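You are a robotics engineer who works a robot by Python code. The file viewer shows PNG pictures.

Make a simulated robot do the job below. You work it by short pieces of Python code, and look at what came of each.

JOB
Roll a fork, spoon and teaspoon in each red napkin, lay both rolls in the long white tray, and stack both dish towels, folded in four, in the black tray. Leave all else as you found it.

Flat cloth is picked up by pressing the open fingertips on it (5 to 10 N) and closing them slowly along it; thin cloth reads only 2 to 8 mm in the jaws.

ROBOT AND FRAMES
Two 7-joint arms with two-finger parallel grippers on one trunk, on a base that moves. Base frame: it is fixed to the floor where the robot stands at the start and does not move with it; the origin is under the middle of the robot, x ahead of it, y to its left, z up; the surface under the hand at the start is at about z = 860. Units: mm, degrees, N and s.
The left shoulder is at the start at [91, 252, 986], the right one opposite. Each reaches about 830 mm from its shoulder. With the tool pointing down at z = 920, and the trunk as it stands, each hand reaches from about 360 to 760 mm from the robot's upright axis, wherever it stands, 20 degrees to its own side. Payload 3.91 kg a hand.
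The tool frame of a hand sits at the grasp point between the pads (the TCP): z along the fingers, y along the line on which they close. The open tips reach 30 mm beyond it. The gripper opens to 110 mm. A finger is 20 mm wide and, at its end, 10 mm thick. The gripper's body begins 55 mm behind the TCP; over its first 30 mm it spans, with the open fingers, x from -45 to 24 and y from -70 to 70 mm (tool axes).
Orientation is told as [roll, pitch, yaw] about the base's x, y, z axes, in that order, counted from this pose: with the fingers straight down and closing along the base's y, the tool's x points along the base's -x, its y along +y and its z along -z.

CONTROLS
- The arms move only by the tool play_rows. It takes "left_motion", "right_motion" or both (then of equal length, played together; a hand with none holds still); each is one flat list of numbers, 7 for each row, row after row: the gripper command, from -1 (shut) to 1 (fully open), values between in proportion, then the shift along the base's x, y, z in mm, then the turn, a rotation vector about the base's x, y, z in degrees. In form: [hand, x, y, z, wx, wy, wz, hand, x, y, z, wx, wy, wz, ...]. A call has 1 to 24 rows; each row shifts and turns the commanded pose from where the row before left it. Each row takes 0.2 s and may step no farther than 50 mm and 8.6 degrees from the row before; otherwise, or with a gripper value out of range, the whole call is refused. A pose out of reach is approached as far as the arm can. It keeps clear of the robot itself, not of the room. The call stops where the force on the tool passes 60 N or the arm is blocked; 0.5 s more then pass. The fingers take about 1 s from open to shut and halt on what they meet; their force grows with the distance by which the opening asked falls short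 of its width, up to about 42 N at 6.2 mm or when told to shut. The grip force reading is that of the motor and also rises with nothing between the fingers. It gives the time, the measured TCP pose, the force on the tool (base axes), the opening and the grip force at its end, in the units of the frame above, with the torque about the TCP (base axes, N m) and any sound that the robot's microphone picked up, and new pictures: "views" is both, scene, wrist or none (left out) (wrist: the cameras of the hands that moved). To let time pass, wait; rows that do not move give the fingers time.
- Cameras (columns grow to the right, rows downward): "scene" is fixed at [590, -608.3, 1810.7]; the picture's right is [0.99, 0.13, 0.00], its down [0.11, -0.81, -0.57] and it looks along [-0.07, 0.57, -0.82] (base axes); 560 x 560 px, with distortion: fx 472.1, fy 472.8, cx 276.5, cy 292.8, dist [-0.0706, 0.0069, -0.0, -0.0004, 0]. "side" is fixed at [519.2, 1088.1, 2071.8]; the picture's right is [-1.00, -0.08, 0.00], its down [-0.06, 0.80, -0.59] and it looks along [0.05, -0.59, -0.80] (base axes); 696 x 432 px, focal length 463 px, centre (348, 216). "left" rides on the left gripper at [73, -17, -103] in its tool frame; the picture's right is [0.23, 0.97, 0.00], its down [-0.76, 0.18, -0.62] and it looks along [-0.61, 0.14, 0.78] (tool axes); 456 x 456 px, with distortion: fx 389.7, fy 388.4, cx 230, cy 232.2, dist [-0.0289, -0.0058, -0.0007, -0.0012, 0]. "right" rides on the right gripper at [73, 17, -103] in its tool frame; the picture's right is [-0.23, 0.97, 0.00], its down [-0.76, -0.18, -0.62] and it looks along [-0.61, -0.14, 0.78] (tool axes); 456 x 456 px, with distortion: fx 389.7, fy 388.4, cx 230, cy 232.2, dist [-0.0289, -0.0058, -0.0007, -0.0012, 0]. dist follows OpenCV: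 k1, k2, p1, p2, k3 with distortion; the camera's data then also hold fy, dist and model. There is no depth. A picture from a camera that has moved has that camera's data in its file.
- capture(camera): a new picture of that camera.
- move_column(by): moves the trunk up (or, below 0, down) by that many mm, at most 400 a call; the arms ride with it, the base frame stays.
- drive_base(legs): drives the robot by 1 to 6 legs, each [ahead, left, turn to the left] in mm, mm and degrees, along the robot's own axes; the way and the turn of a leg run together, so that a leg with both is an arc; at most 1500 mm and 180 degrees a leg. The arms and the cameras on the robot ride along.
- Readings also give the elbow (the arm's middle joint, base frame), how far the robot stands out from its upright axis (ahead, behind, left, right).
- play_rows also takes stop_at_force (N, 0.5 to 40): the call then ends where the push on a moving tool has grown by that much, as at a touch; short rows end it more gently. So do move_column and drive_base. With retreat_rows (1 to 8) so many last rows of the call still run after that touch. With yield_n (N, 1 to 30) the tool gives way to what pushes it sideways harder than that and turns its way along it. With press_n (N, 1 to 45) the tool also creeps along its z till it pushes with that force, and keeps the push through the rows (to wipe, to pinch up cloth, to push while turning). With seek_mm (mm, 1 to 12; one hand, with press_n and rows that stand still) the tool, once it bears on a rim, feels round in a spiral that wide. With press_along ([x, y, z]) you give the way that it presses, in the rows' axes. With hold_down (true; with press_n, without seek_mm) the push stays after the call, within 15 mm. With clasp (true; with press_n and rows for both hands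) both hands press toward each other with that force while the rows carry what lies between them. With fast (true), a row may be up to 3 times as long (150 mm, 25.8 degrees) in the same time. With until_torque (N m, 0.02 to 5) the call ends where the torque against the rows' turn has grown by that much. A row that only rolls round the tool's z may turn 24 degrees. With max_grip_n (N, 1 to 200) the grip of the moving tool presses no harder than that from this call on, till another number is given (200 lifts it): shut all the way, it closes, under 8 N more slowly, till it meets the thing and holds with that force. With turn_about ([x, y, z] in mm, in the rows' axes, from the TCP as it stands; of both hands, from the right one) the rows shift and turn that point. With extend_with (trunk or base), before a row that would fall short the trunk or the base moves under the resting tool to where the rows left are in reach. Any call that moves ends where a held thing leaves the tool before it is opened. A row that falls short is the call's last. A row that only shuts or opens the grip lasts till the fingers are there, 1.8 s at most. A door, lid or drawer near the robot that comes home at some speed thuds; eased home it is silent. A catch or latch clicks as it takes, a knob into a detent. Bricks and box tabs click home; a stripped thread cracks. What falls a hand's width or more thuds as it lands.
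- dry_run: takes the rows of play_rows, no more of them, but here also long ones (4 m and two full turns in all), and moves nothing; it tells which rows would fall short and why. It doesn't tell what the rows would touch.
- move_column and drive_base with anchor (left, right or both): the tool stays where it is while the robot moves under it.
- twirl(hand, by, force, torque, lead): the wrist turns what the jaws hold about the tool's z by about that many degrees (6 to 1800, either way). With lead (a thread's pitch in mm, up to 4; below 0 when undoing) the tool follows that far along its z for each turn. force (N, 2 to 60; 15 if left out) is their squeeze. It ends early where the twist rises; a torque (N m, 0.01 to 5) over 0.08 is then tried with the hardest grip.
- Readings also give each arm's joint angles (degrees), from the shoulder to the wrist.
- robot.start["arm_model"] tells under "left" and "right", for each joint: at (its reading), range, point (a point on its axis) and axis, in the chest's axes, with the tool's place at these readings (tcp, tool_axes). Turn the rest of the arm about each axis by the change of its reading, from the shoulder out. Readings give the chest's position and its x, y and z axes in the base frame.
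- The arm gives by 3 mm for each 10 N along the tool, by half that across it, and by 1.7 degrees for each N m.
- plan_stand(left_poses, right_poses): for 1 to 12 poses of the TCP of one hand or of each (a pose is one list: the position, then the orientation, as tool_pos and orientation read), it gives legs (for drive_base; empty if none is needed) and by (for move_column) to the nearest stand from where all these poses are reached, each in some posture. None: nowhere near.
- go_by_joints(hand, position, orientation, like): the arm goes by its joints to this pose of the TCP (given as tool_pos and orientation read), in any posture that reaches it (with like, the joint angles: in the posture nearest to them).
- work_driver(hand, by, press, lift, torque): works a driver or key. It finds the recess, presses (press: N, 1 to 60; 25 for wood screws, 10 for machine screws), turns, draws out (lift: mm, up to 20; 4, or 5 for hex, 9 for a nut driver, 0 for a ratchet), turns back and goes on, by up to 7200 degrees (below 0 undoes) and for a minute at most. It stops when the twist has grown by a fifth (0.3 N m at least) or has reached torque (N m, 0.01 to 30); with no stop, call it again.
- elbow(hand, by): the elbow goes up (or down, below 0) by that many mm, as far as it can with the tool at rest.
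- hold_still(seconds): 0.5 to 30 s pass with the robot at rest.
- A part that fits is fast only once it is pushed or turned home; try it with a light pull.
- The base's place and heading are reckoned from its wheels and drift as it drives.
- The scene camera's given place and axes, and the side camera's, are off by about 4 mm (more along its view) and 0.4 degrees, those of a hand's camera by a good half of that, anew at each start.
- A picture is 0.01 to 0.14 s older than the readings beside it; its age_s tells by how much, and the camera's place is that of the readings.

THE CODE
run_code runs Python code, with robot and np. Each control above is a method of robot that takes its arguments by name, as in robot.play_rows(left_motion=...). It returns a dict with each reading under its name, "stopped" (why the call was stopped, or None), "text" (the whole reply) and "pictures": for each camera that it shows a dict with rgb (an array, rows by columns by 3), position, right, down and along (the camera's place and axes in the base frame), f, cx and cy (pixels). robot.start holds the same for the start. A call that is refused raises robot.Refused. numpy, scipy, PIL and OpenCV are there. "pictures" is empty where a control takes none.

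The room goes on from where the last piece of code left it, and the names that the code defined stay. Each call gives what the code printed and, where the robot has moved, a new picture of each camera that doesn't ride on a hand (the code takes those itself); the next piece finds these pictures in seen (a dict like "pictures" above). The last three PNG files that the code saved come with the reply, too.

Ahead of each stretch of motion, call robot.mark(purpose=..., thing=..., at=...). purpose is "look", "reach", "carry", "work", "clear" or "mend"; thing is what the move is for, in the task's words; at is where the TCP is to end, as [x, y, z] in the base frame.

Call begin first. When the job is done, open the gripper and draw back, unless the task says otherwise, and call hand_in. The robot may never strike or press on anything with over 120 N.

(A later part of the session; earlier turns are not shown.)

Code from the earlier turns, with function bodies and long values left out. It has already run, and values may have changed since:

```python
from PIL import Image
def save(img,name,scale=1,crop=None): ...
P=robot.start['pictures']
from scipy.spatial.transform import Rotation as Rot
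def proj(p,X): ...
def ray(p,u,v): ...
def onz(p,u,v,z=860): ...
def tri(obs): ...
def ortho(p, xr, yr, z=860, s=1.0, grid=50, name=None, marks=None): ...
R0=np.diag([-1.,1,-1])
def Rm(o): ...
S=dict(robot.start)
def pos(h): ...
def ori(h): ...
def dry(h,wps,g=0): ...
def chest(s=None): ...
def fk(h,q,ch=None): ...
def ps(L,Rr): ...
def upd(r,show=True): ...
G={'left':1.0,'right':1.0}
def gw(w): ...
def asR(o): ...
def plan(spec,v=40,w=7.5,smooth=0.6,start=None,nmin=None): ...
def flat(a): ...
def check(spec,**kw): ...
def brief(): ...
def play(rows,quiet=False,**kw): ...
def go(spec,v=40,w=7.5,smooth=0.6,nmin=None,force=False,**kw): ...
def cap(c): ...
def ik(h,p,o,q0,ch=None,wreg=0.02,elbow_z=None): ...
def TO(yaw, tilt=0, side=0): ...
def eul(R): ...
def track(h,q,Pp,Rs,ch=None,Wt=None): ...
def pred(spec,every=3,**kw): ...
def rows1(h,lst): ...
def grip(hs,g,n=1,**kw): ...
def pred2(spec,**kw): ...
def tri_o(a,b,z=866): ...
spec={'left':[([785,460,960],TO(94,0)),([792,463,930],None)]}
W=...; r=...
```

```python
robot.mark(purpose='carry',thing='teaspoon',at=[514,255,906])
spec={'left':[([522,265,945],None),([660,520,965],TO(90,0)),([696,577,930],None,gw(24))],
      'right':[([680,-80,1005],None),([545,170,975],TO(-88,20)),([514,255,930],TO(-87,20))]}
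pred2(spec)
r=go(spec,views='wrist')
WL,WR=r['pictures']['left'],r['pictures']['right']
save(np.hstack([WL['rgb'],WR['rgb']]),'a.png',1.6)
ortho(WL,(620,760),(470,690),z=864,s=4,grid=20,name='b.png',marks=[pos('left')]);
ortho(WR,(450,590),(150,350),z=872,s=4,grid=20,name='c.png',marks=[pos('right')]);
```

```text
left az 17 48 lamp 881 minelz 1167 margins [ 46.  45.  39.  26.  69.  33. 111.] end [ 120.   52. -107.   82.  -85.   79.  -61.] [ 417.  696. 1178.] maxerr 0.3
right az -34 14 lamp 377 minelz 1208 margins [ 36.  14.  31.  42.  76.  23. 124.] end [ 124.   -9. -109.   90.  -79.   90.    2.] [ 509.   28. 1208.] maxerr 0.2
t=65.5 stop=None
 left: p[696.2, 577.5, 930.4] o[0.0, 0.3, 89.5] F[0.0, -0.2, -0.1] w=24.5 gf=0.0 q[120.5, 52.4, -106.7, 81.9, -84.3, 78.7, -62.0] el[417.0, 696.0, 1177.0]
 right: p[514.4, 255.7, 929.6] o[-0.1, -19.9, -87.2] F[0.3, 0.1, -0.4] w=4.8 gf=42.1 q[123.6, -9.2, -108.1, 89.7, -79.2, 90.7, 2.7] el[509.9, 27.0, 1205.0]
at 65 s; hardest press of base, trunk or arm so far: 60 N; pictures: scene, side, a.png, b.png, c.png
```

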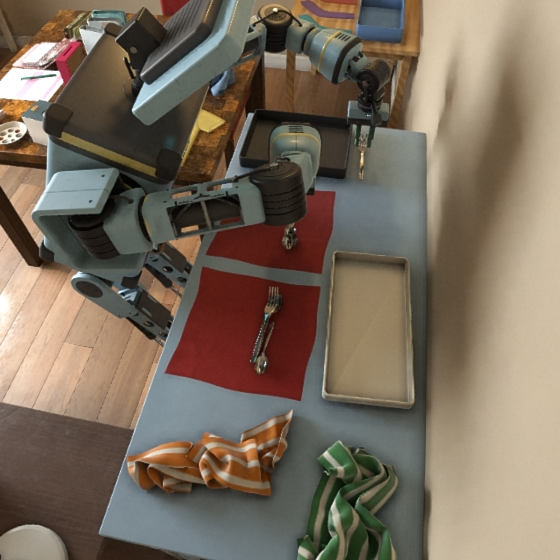

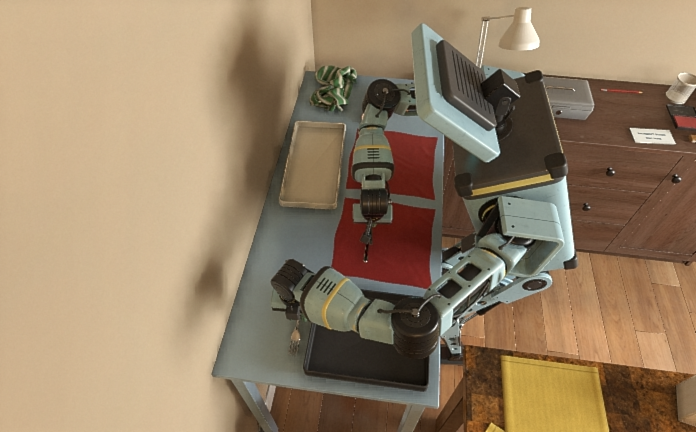

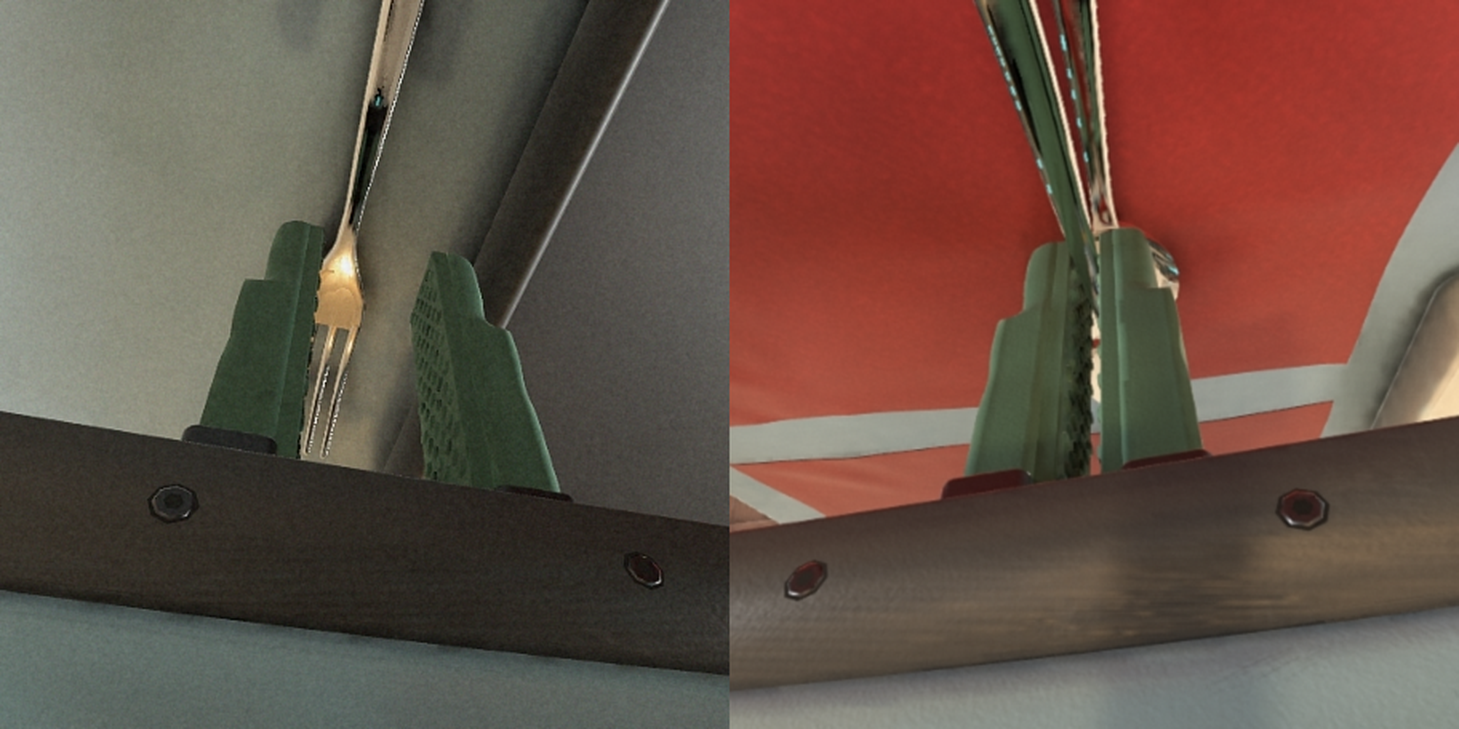

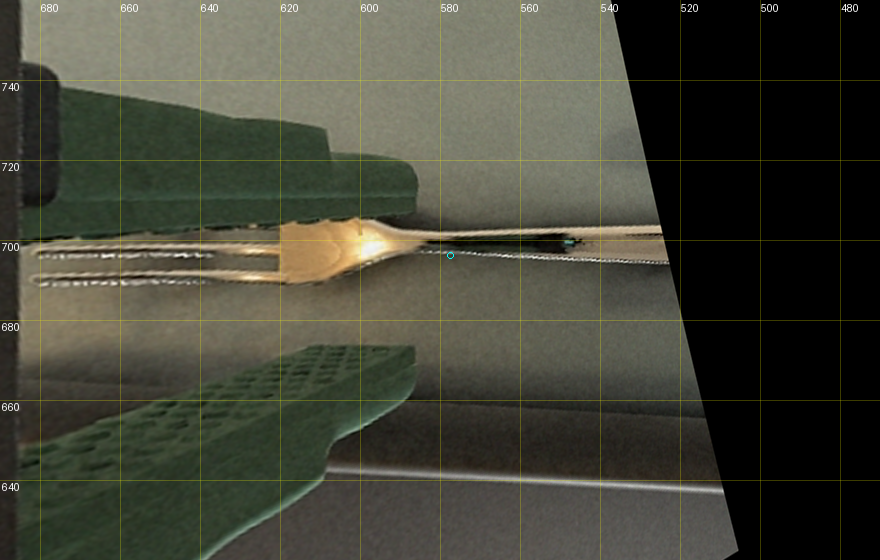

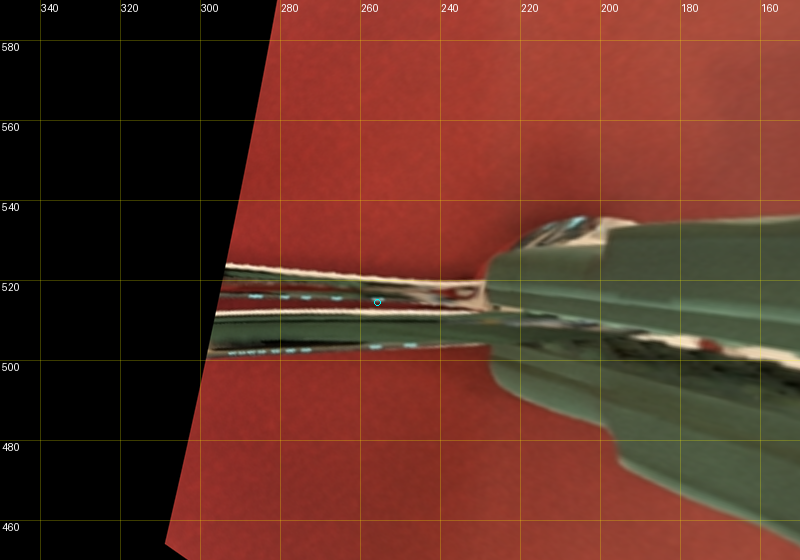

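```python
g=G['right']
r=play(rows1('right',[[g,-1.5,0,-12],[g,0,0,-6],[g,0,0,-4],[g,0,0,-3]]),stop_at_force=1.5)
robot.mark(purpose='reach',thing='fork',at=[699,570,885])
o,_=plan({'left':[([699,570,896],TO(89.5,0))]},v=20,smooth=0)
n=len(o['left']); o['right']=np.array([[gw(17),0,0,0,0,0,0]]*n,float)
r=play(o,quiet=True)
g=G['left']
r=play(rows1('left',[[g,0,0,-5],[g,0,0,-5],[g,0,0,-4],[g,0,0,-3],[g,0,0,1.2]]),stop_at_force=3,retreat_rows=1,quiet=True)
r=grip('left',-1)
```

```text
{'stopped in row 4 (right hand)': "the force on the tool changed by as much as was asked; the commanded pose now lies on the row's line, as far along as the tool got"}
t=67.3 stop=stopped in row 4 (right hand): the force on the tool changed by as much as was asked; the commanded pose now lies on the row's line, as far along as the tool got
 left: p[696.8, 577.2, 930.3] o[-0.1, 0.2, 89.5] F[-0.2, -0.2, 0.1] w=24.5 gf=0.1 q[120.4, 52.3, -106.7, 81.7, -84.4, 78.7, -62.0] el[417.0, 696.0, 1177.0]
 right: p[512.1, 255.7, 908.1] o[-0.1, -19.9, -87.2] F[0.1, 0.7, 0.6] w=4.8 gf=42.0 q[121.5, -9.7, -109.8, 89.3, -80.9, 89.1, 3.2] el[511.0, 29.9, 1191.9]
{'stopped in row 5 (left hand)': "the force on the tool changed by as much as was asked; the commanded pose now lies on the row's line, as far along as the tool got"}
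{'left_mean force': [-0.06, -0.1, 0.28], 'right_mean force': [-0.02, 0.81, 0.44]}
t=70.3 stop=None
 left: p[698.7, 570.8, 883.7] o[-0.1, 0.2, 89.5] F[0.1, -0.2, 0.2] w=6.2 gf=41.9 q[115.3, 50.5, -107.1, 79.9, -86.3, 73.8, -61.6] el[425.1, 688.9, 1156.9]
 right: p[511.9, 255.8, 908.3] o[-0.1, -19.9, -86.7] F[0.1, 0.9, 0.6] w=16.8 gf=0.1 q[121.5, -9.8, -109.8, 89.5, -81.1, 89.1, 2.8] el[511.0, 29.9, 1191.9]
at 70 s; hardest press of base, trunk or arm so far: 60 N; pictures: scene, side
```

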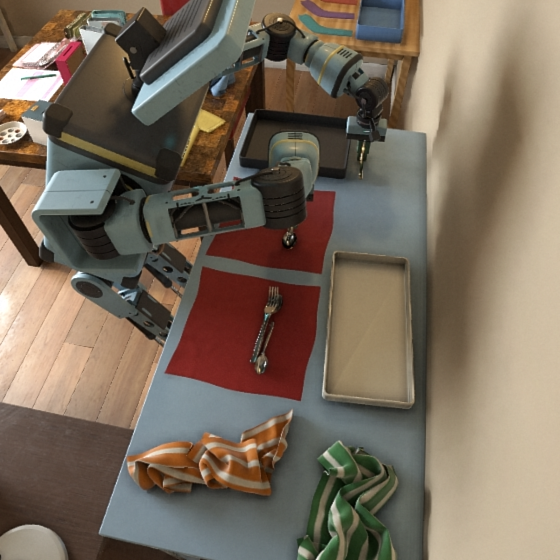

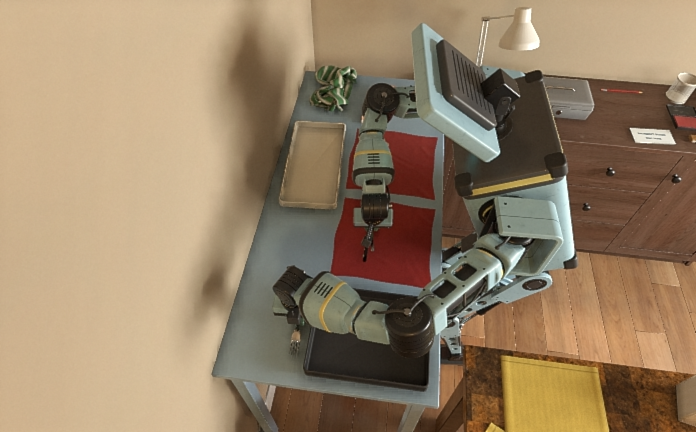

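```python
robot.mark(purpose='carry',thing='fork',at=[535,278,897])
spec={'left':[([697,566,935],None),([620,440,945],TO(85,-3)),([540,295,935],TO(81.5,-5)),([535,278,914],None)],
      'right':[([512,250,965],None),([555,110,975],TO(-92,5)),([580,50,970],TO(-93.5,0),gw(30)),(None,)]}
pred2(spec)
r=go(spec,views='wrist',quiet=True)
WL=r['pictures']['left']; save(WL['rgb'],'a.png',1.6)
g=G['left']
r=play(rows1('left',[[g,0,0,-6],[g,0,0,-5],[g,0,0,-4],[g,0,0,-4]]),stop_at_force=1.5,views='wrist')
WL=r['pictures']['left']; save(WL['rgb'],'b.png',1.6)
```

```text
left az 25 47 lamp 881 minelz 1157 margins [ 48.  53.  40.  26.  72.  36. 110.] end [ 118.   30. -105.  117.  -92.   72.  -12.] [ 493.  592. 1174.] maxerr 0.3
right az -33 15 lamp 378 minelz 1192 margins [ 42.  13.  37.  31.  80.  23. 159.] end [ 127.   37. -105.  113.  -84.   79.  -13.] [ 466. -232. 1214.] maxerr 0.3
{'stopped in row 4 (left hand)': "the force on the tool changed by as much as was asked; the commanded pose now lies on the row's line, as far along as the tool got"}
t=74.5 stop=stopped in row 4 (left hand): the force on the tool changed by as much as was asked; the commanded pose now lies on the row's line, as far along as the tool got
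 left: p[535.3, 277.0, 898.2] o[0.3, 4.8, 81.5] F[0.0, 0.0, -0.2] w=6.2 gf=42.3 q[115.7, 29.6, -105.0, 116.2, -94.0, 72.0, -11.6] el[495.0, 588.9, 1161.0]
 right: p[580.0, 50.3, 970.2] o[0.0, 0.0, -93.3] F[0.0, 0.0, 0.0] w=30.0 gf=0.1 q[126.6, 37.1, -105.1, 112.8, -83.8, 79.2, -13.0] el[465.9, -230.8, 1215.0]
at 75 s; hardest press of base, trunk or arm so far: 60 N; pictures: scene, side, a.png, b.png
```

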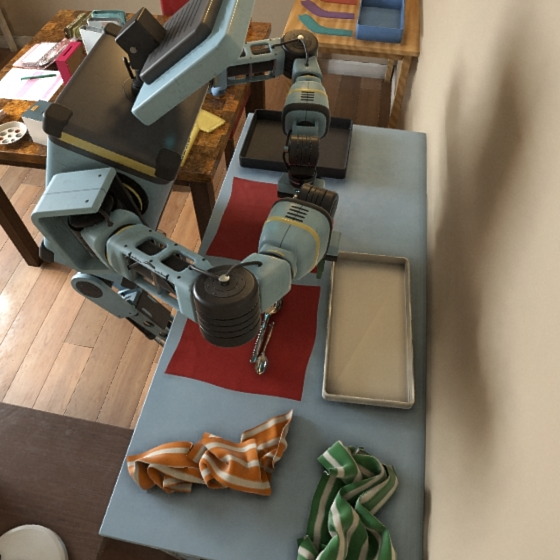

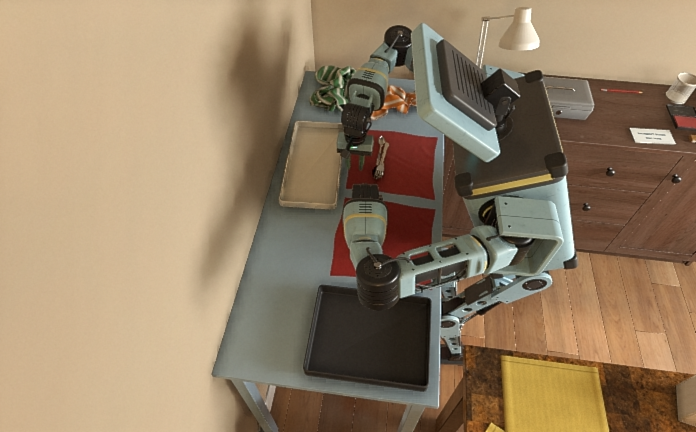

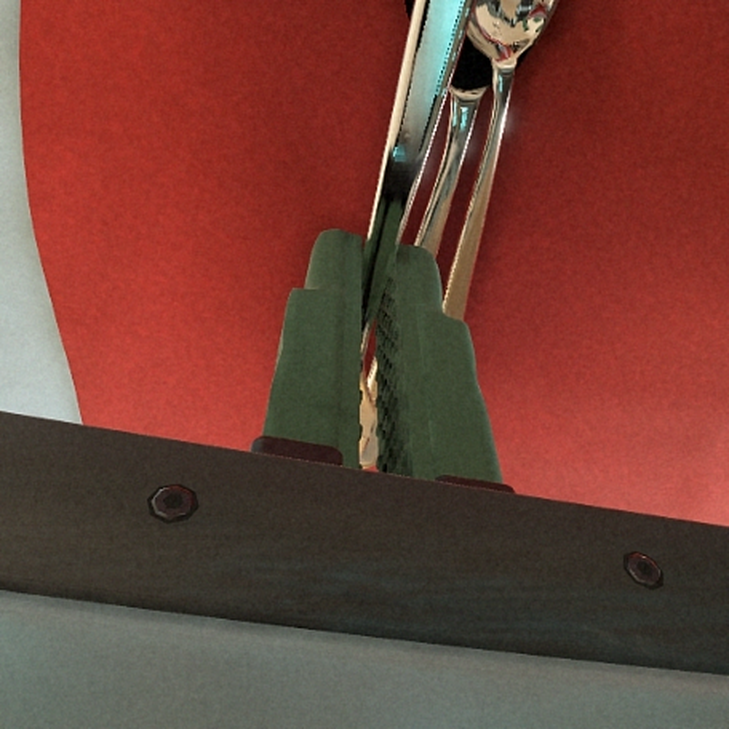

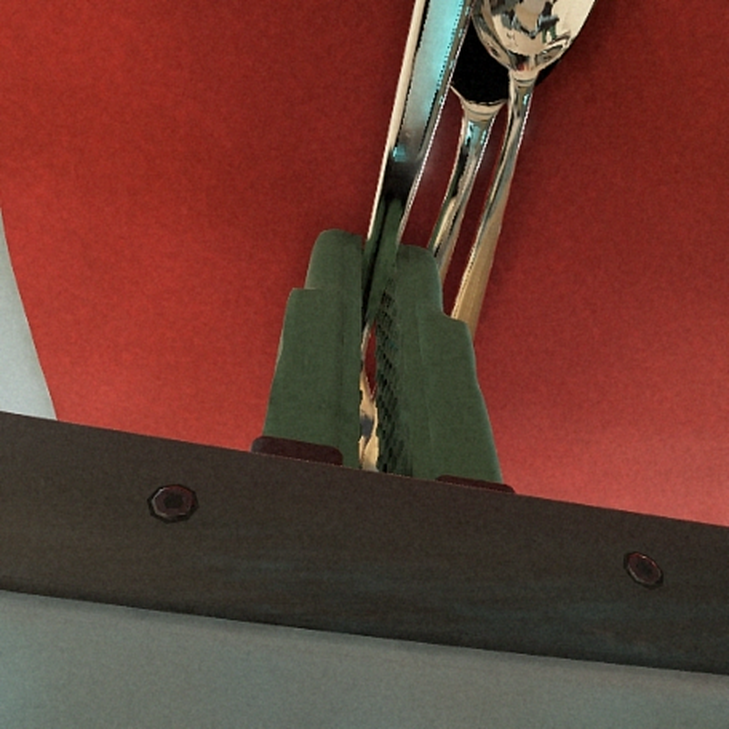

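```python
r=grip('left',gw(17),quiet=True)
robot.mark(purpose='reach',thing='left red napkin, far edge',at=[604,378,884])
YA=-3.7
spec={'left':[([536,280,945],None),([598,380,950],TO(90+YA,0),gw(34))],
      'right':[([582,70,968],None),([582,165,955],TO(-90+YA,0),gw(34))]}
r=go(spec,views='wrist')
WL,WR=r['pictures']['left'],r['pictures']['right']
save(np.hstack([WL['rgb'],WR['rgb']]),'a.png',1.6)
print('side table corner',tri([(P['side'],465,346),(P['scene'],211,183)]))
save(seen['side']['rgb'],'b.png',3,(400,250,696,432))
```

```text
{'left_mean force': [0.1, -0.06, 0.47], 'right_mean force': [-0.03, -0.07, 0.12]}
t=76.7 stop=None
 left: p[597.7, 381.6, 949.3] o[-0.1, 0.0, 86.0] F[-0.1, -0.1, -0.2] w=34.2 gf=0.0 q[122.6, 42.0, -104.0, 110.9, -87.4, 79.8, -25.9] el[456.1, 651.1, 1191.9]
 right: p[582.1, 165.0, 955.1] o[0.0, -0.2, -93.5] F[0.1, 0.1, -0.1] w=33.0 gf=0.0 q[124.1, 17.8, -104.0, 102.0, -83.1, 77.6, -4.4] el[510.9, -128.1, 1208.2]
side table corner (array([213.45866787, 554.18179917, 732.58731235]), [2.337118858804803, 2.3371188588047422])
at 77 s; hardest press of base, trunk or arm so far: 60 N; pictures: scene, side, a.png, b.png
```

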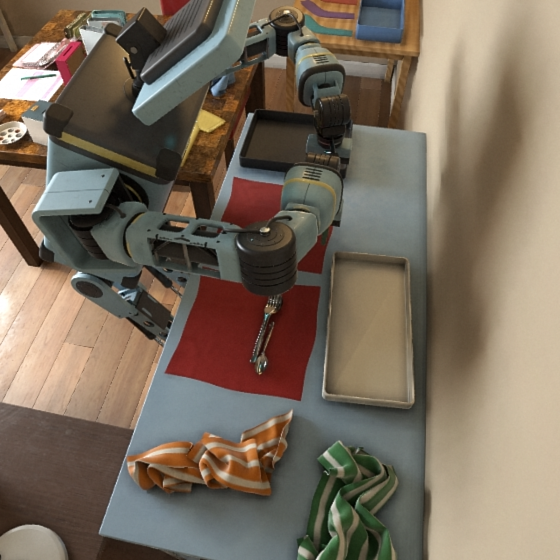

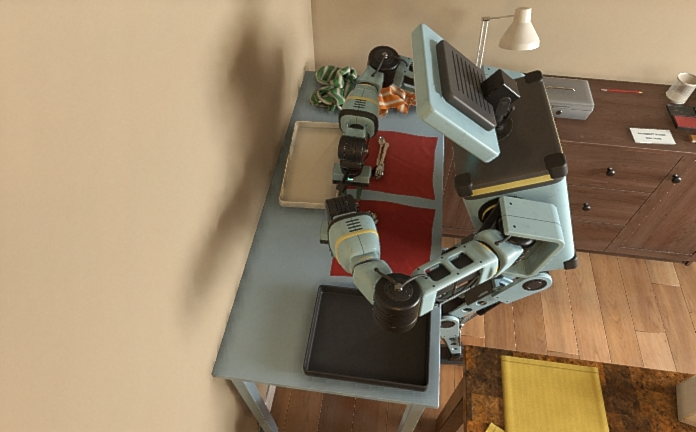

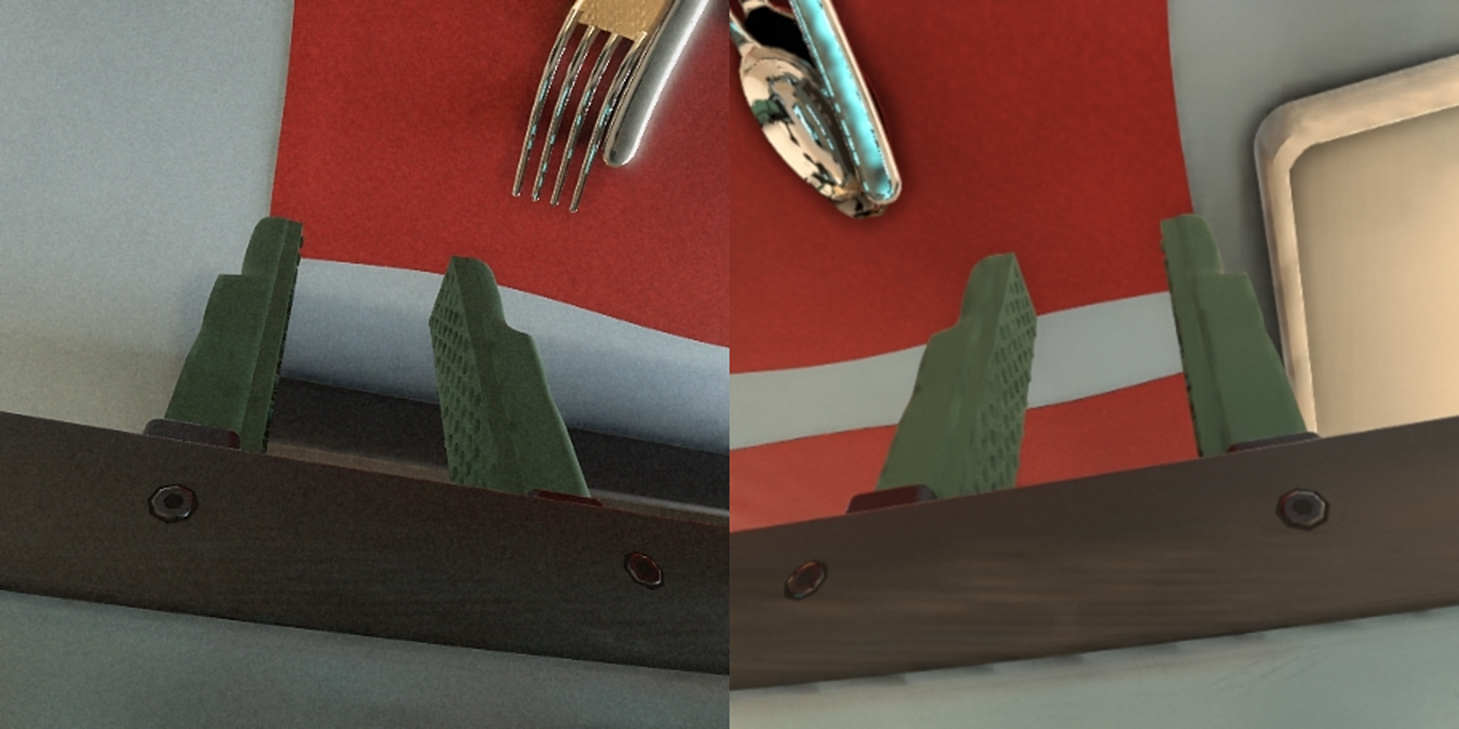

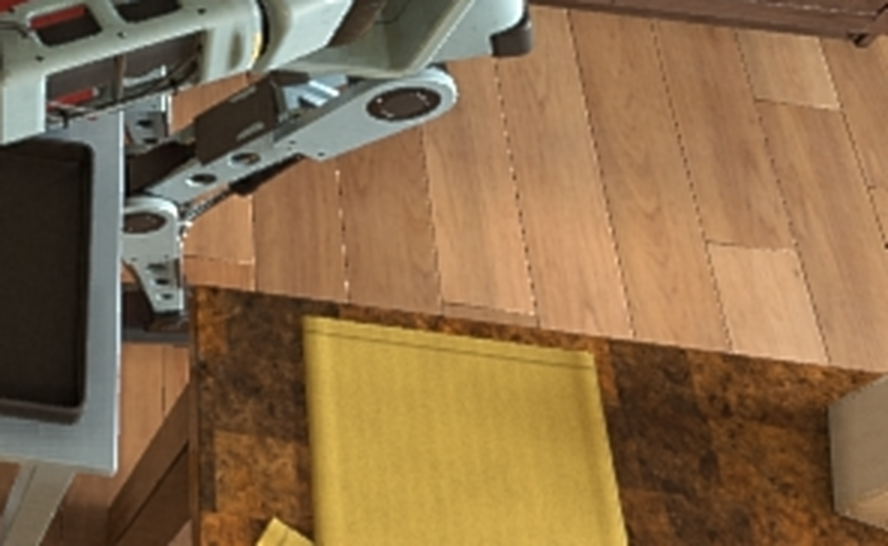

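```python
r=upd(robot.drive_base(legs=[[-120,42,0]],anchor='both'),False); brief(); print(S['robot x, y, heading'])
WL,WR=cap('left'),cap('right')
ZL,ZR=854.5,861
a=ortho(WL,(480,660),(280,460),z=ZL,s=4,grid=20,marks=[pos('left')])
b=ortho(WR,(480,660),(90,270),z=ZR,s=4,grid=20,marks=[pos('right')])
save(np.hstack([a,b]),'a.png')
```

```text
t=80.1 stop=None
 left: p[597.7, 377.6, 948.9] o[-0.4, -0.2, 85.8] F[-0.2, 0.0, 0.1] w=34.2 gf=0.1 q[119.3, 24.0, -102.2, 76.8, -83.6, 81.1, -41.9] el[387.0, 598.9, 1182.9]
 right: p[580.9, 162.1, 955.0] o[0.1, 0.0, -94.0] F[0.0, 0.0, -0.2] w=33.0 gf=0.0 q[120.4, 16.3, -102.8, 75.7, -81.5, 80.7, -28.4] el[392.9, -79.1, 1189.9]
[10.3, 240.8, -0.4]
at 80 s; hardest press of base, trunk or arm so far: 60 N; pictures: scene, side, a.png
```

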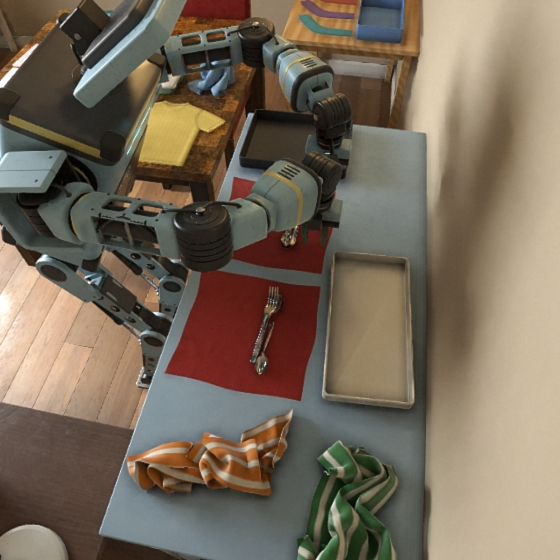

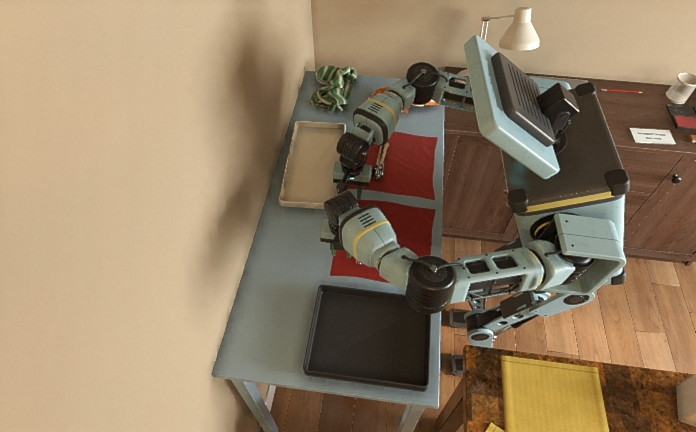

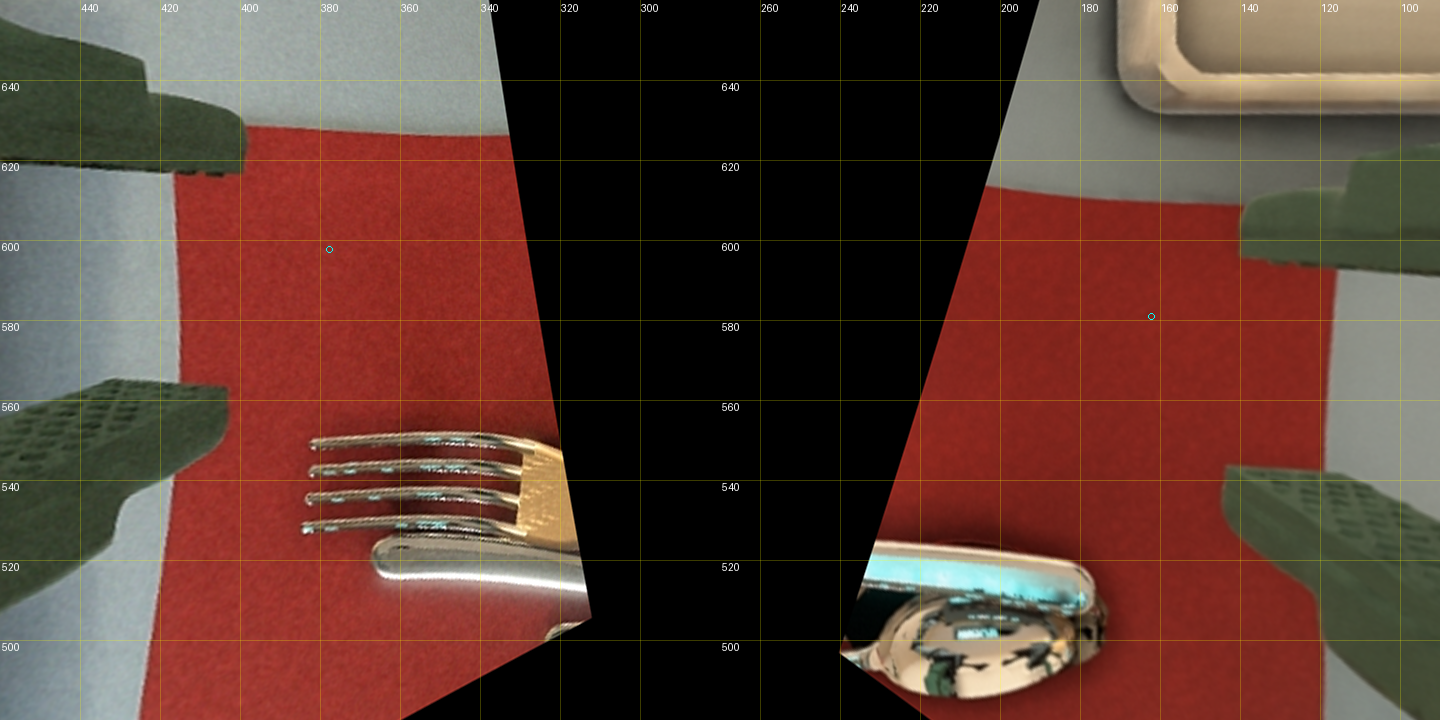

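```python
def pinch(dirs,w0,n=7,press=7,pre=5,views='wrist'):
    # dirs: {hand: total shift while closing}
    rows={}
    for h,d in dirs.items():
        d=np.array(d,float); L=[[gw(w0),0,0,0,0,0,0]]*pre
        for i in range(1,n+1): L.append([gw(w0*(1-i/n)),*(d/n),0,0,0])
        L+=[[-1,0,0,0,0,0,0]]*2
        rows[h]=np.array(L,float)
    return play(rows,press_n=press,views=views)
spec={'left':[([604.5,376,905],TO(90+YA,0)),([604.5,376,888],None)],
      'right':[([586.5,163,910],TO(-90+YA,0)),([586.5,163,894.5],None)]}
r=go(spec,v=[25,12],smooth=0,quiet=True)
robot.mark(purpose='work',thing='left red napkin, pinch the far edge',at=[588,377,883])
u=np.array([np.cos(np.radians(YA)),np.sin(np.radians(YA)),0])
r=pinch({'left':-14*u,'right':-14*u},34)
WL,WR=r['pictures']['left'],r['pictures']['right']
save(np.hstack([WL['rgb'],WR['rgb']]),'a.png',1.6)
```

```text
{'left_mean force': [1.94, -0.49, 7.46], 'right_mean force': [1.81, 0.71, 7.32]}
t=84.3 stop=None
 left: p[591.2, 375.3, 884.4] o[-0.2, -0.1, 86.2] F[1.8, -0.8, 8.0] w=2.0 gf=41.4 q[113.2, 23.3, -104.0, 76.2, -87.7, 75.7, -40.6] el[388.2, 595.1, 1149.1]
 right: p[573.2, 164.4, 891.8] o[0.3, 0.1, -93.8] F[1.3, 1.1, 5.9] w=1.8 gf=41.8 q[114.7, 15.8, -105.1, 76.0, -86.2, 75.4, -26.8] el[395.0, -76.9, 1155.8]
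at 84 s; hardest press of base, trunk or arm so far: 60 N; pictures: scene, side, a.png
```

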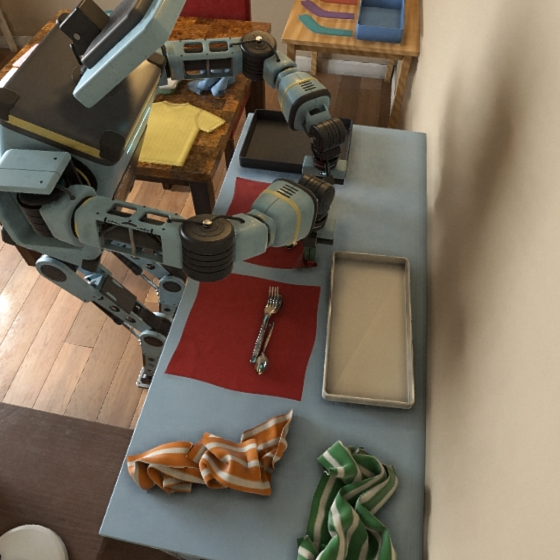

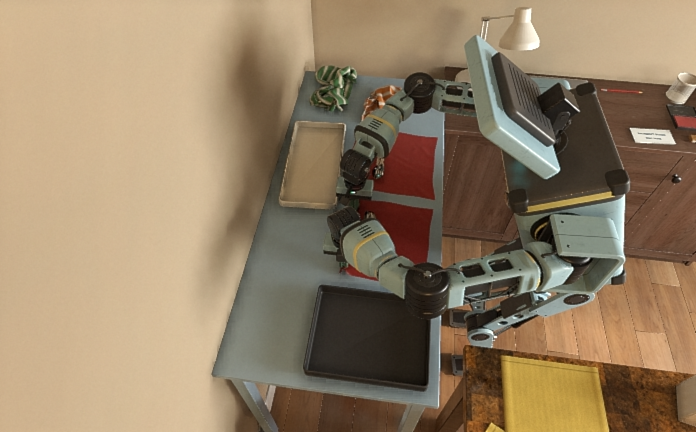

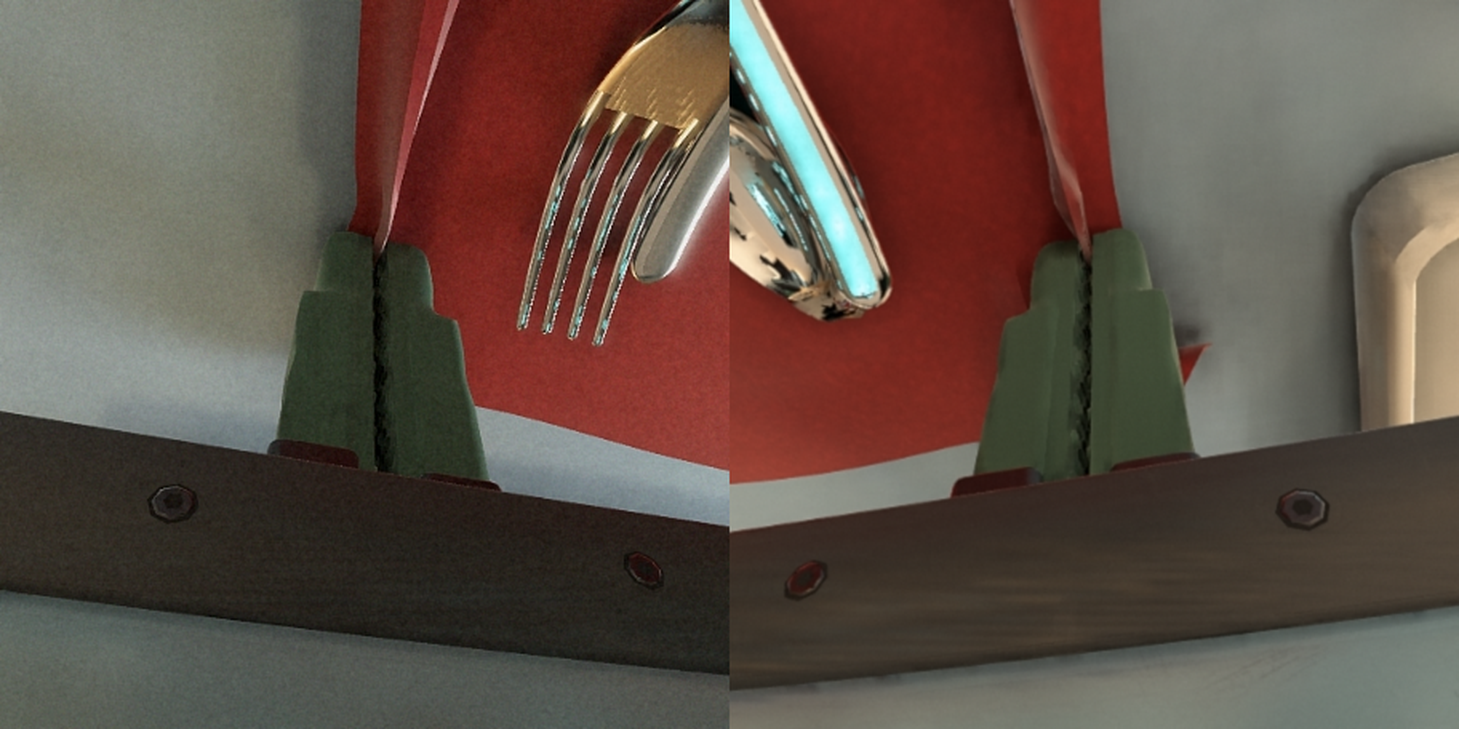

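```python
def zt(R): return (asR(R).as_matrix()@R0)[:,2]
def tipwp(tip,R,g=None): return (np.array(tip,float)-30*zt(R),R,g)
def tip(h): return pos(h)+30*zt(ori(h))
def lean(R,axis,deg): return Rot.from_rotvec(np.array(axis,float)*deg,degrees=True)*asR(R)
v_=np.array([-u[1],u[0],0]); ez=np.array([0,0,1.])
T0={h:tip(h) for h in G}; RB={'left':TO(90+YA),'right':TO(-90+YA)}
path=[(-5,18,-4),(-18,35,-10),(-38,43,-17),(-62,43,-24),(-86,38,-30)]
spec={h:[tipwp(T0[h]+d*u+z*ez,lean(RB[h],v_,a)) for d,z,a in path] for h in G}
pred2(spec)
robot.mark(purpose='work',thing='left red napkin, far edge over the cutlery',at=[float(x) for x in spec['left'][-1][0]])
r=go(spec,v=13,views='wrist')
def show(r=None,name='a.png'):
    WL,WR=(r['pictures']['left'],r['pictures']['right']) if r and 'left' in r['pictures'] and 'right' in r['pictures'] else (cap('left'),cap('right'))
    save(np.hstack([WL['rgb'],WR['rgb']]),name,1.6); return WL,WR
def zoom(name,sc_crop,sd_crop,k=4):
    a=cap('scene'); b=cap('side')
    A=Image.fromarray(a['rgb']).crop(sc_crop); B=Image.fromarray(b['rgb']).crop(sd_crop)
    A=A.resize((A.width*k,A.height*k),Image.LANCZOS); kb=A.height/B.height; B=B.resize((int(B.width*kb),A.height),Image.LANCZOS)
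    I=Image.new('RGB',(A.width+B.width,A.height)); I.paste(A,(0,0)); I.paste(B,(A.width,0)); I.save(name); return a,b
show(r); zoom('b.png',(190,150,360,300),(310,170,450,300));
```

```text
left az 18 34 lamp 913 minelz 1149 margins [ 50.  46.  36.  19.  35.  39. 131.] end [ 119.   39. -111.  125. -129.   72.    2.] [ 347.  679. 1174.] maxerr 0.1
right az -18 -11 lamp 390 minelz 1156 margins [ 46.  39.  34.  24.  42.  38. 145.] end [ 124.   22. -113.  120. -122.   77.   20.] [ 383. -110. 1203.] maxerr 0.3
t=86.8 stop=None
 left: p[489.2, 383.3, 914.8] o[-29.8, 0.0, 86.2] F[0.2, -1.3, 1.3] w=2.0 gf=41.9 q[118.0, 39.4, -110.4, 124.7, -129.2, 72.0, 2.0] el[347.2, 679.9, 1170.9]
 right: p[471.3, 170.6, 923.2] o[29.7, 0.1, -93.5] F[0.7, 2.3, -0.7] w=1.8 gf=42.0 q[123.0, 21.8, -113.0, 120.5, -122.9, 76.7, 19.7] el[383.0, -111.9, 1200.0]
at 87 s; hardest press of base, trunk or arm so far: 60 N; pictures: scene, side, a.png, b.png
```

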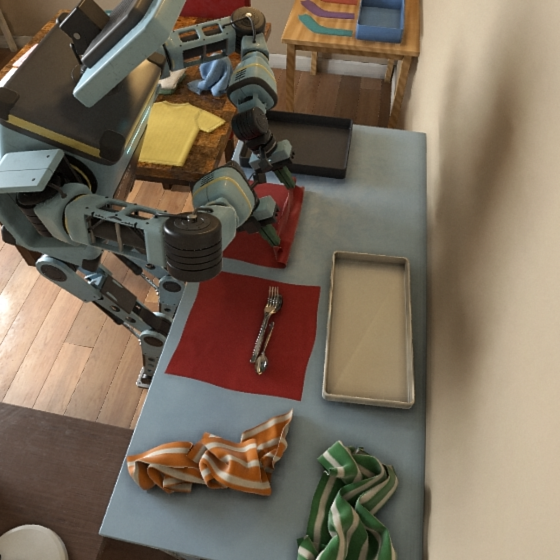

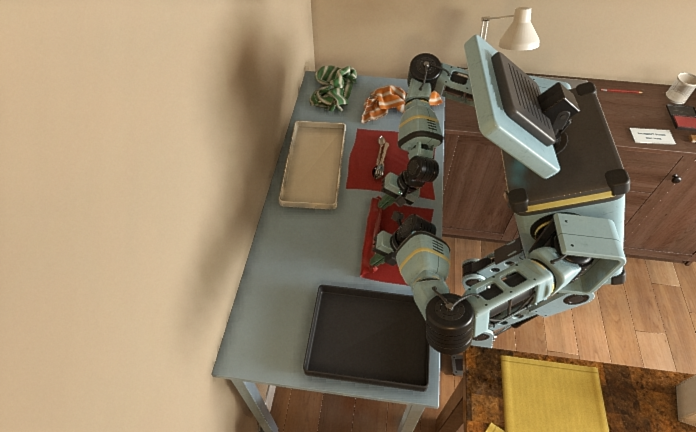

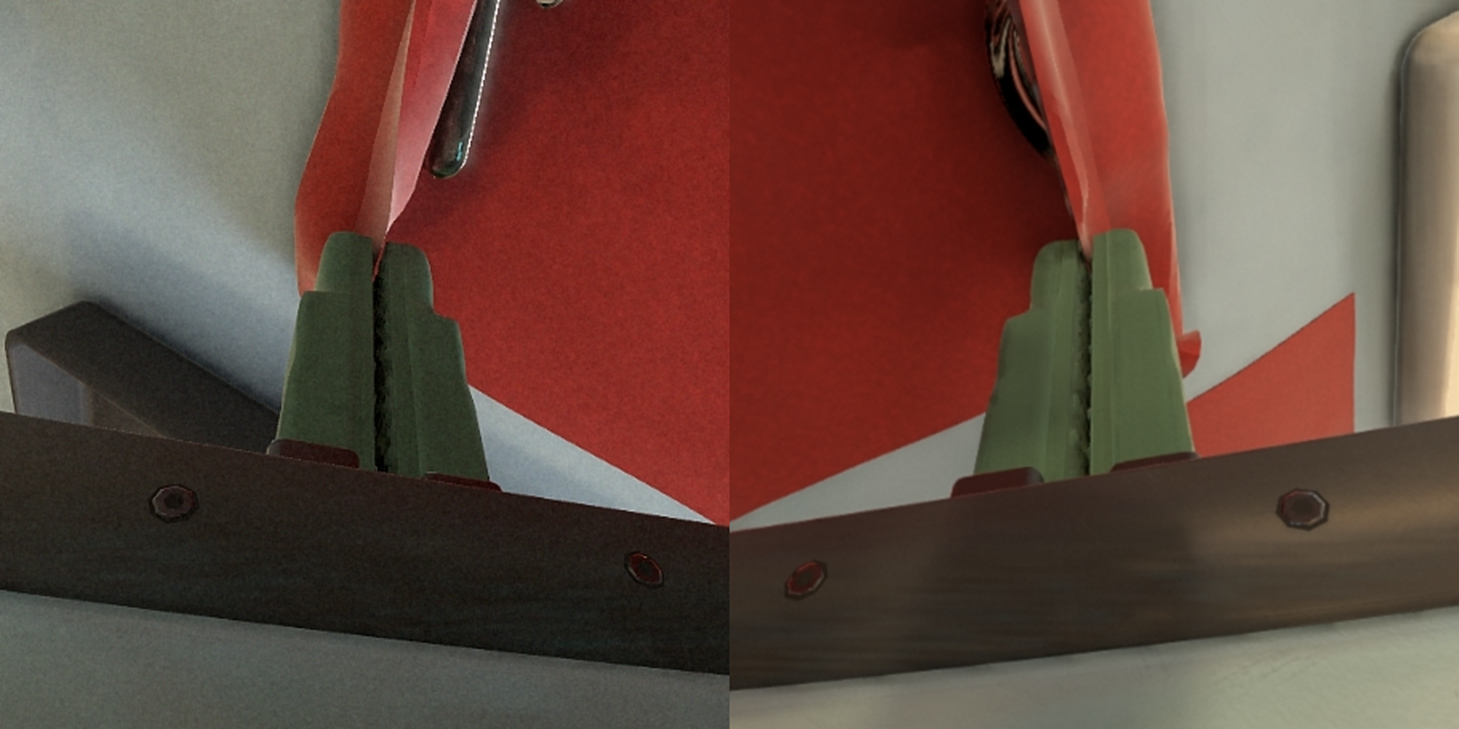

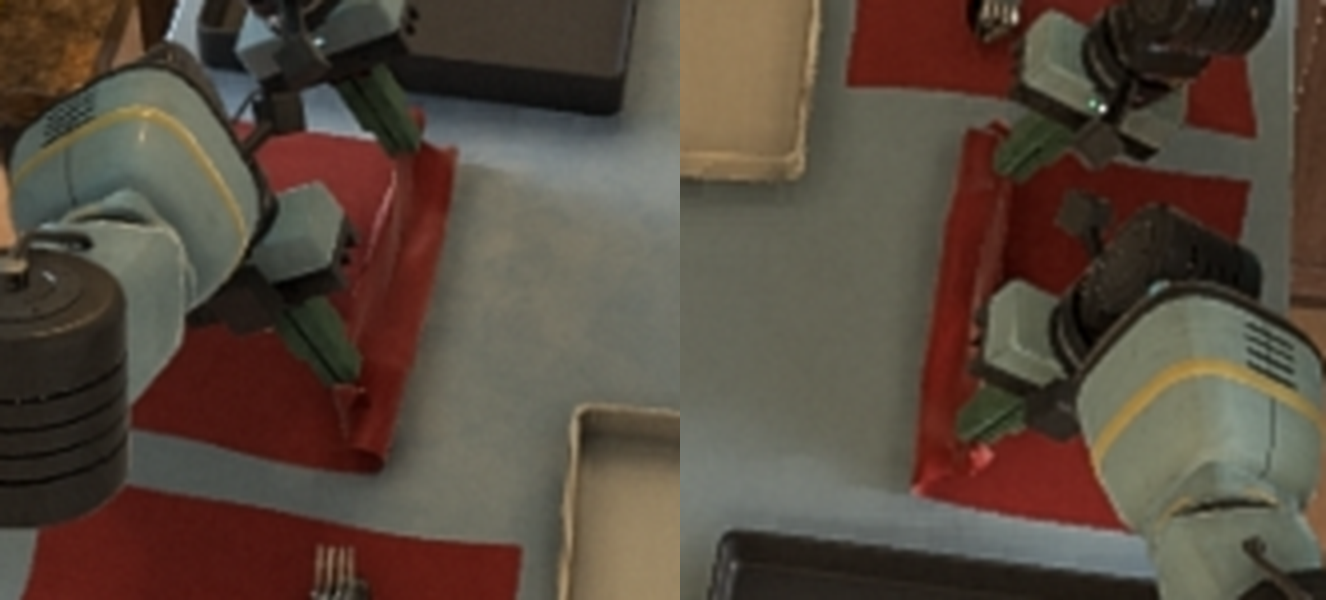

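```python
WL,WR=cap('left'),cap('right')
a=ortho(WL,(420,600),(280,460),z=ZL+6,s=4,grid=20,marks=[tip('left')])
b=ortho(WR,(420,600),(90,270),z=ZR+14,s=4,grid=20,marks=[tip('right')])
save(np.hstack([a,b]),'a.png')
a=ortho(seen['scene'],(280,640),(80,480),z=866,s=2,grid=50)
b=ortho(seen['side'],(280,640),(80,480),z=866,s=2,grid=50)
save(np.hstack([a,b]),'b.png')
print(tip('left'),tip('right'))
```

```text
[504.07644044 382.31190792 888.7670364 ] [486.13881272 169.73798574 897.14109426]
at 87 s; hardest press of base, trunk or arm so far: 60 N; pictures: a.png, b.png
```

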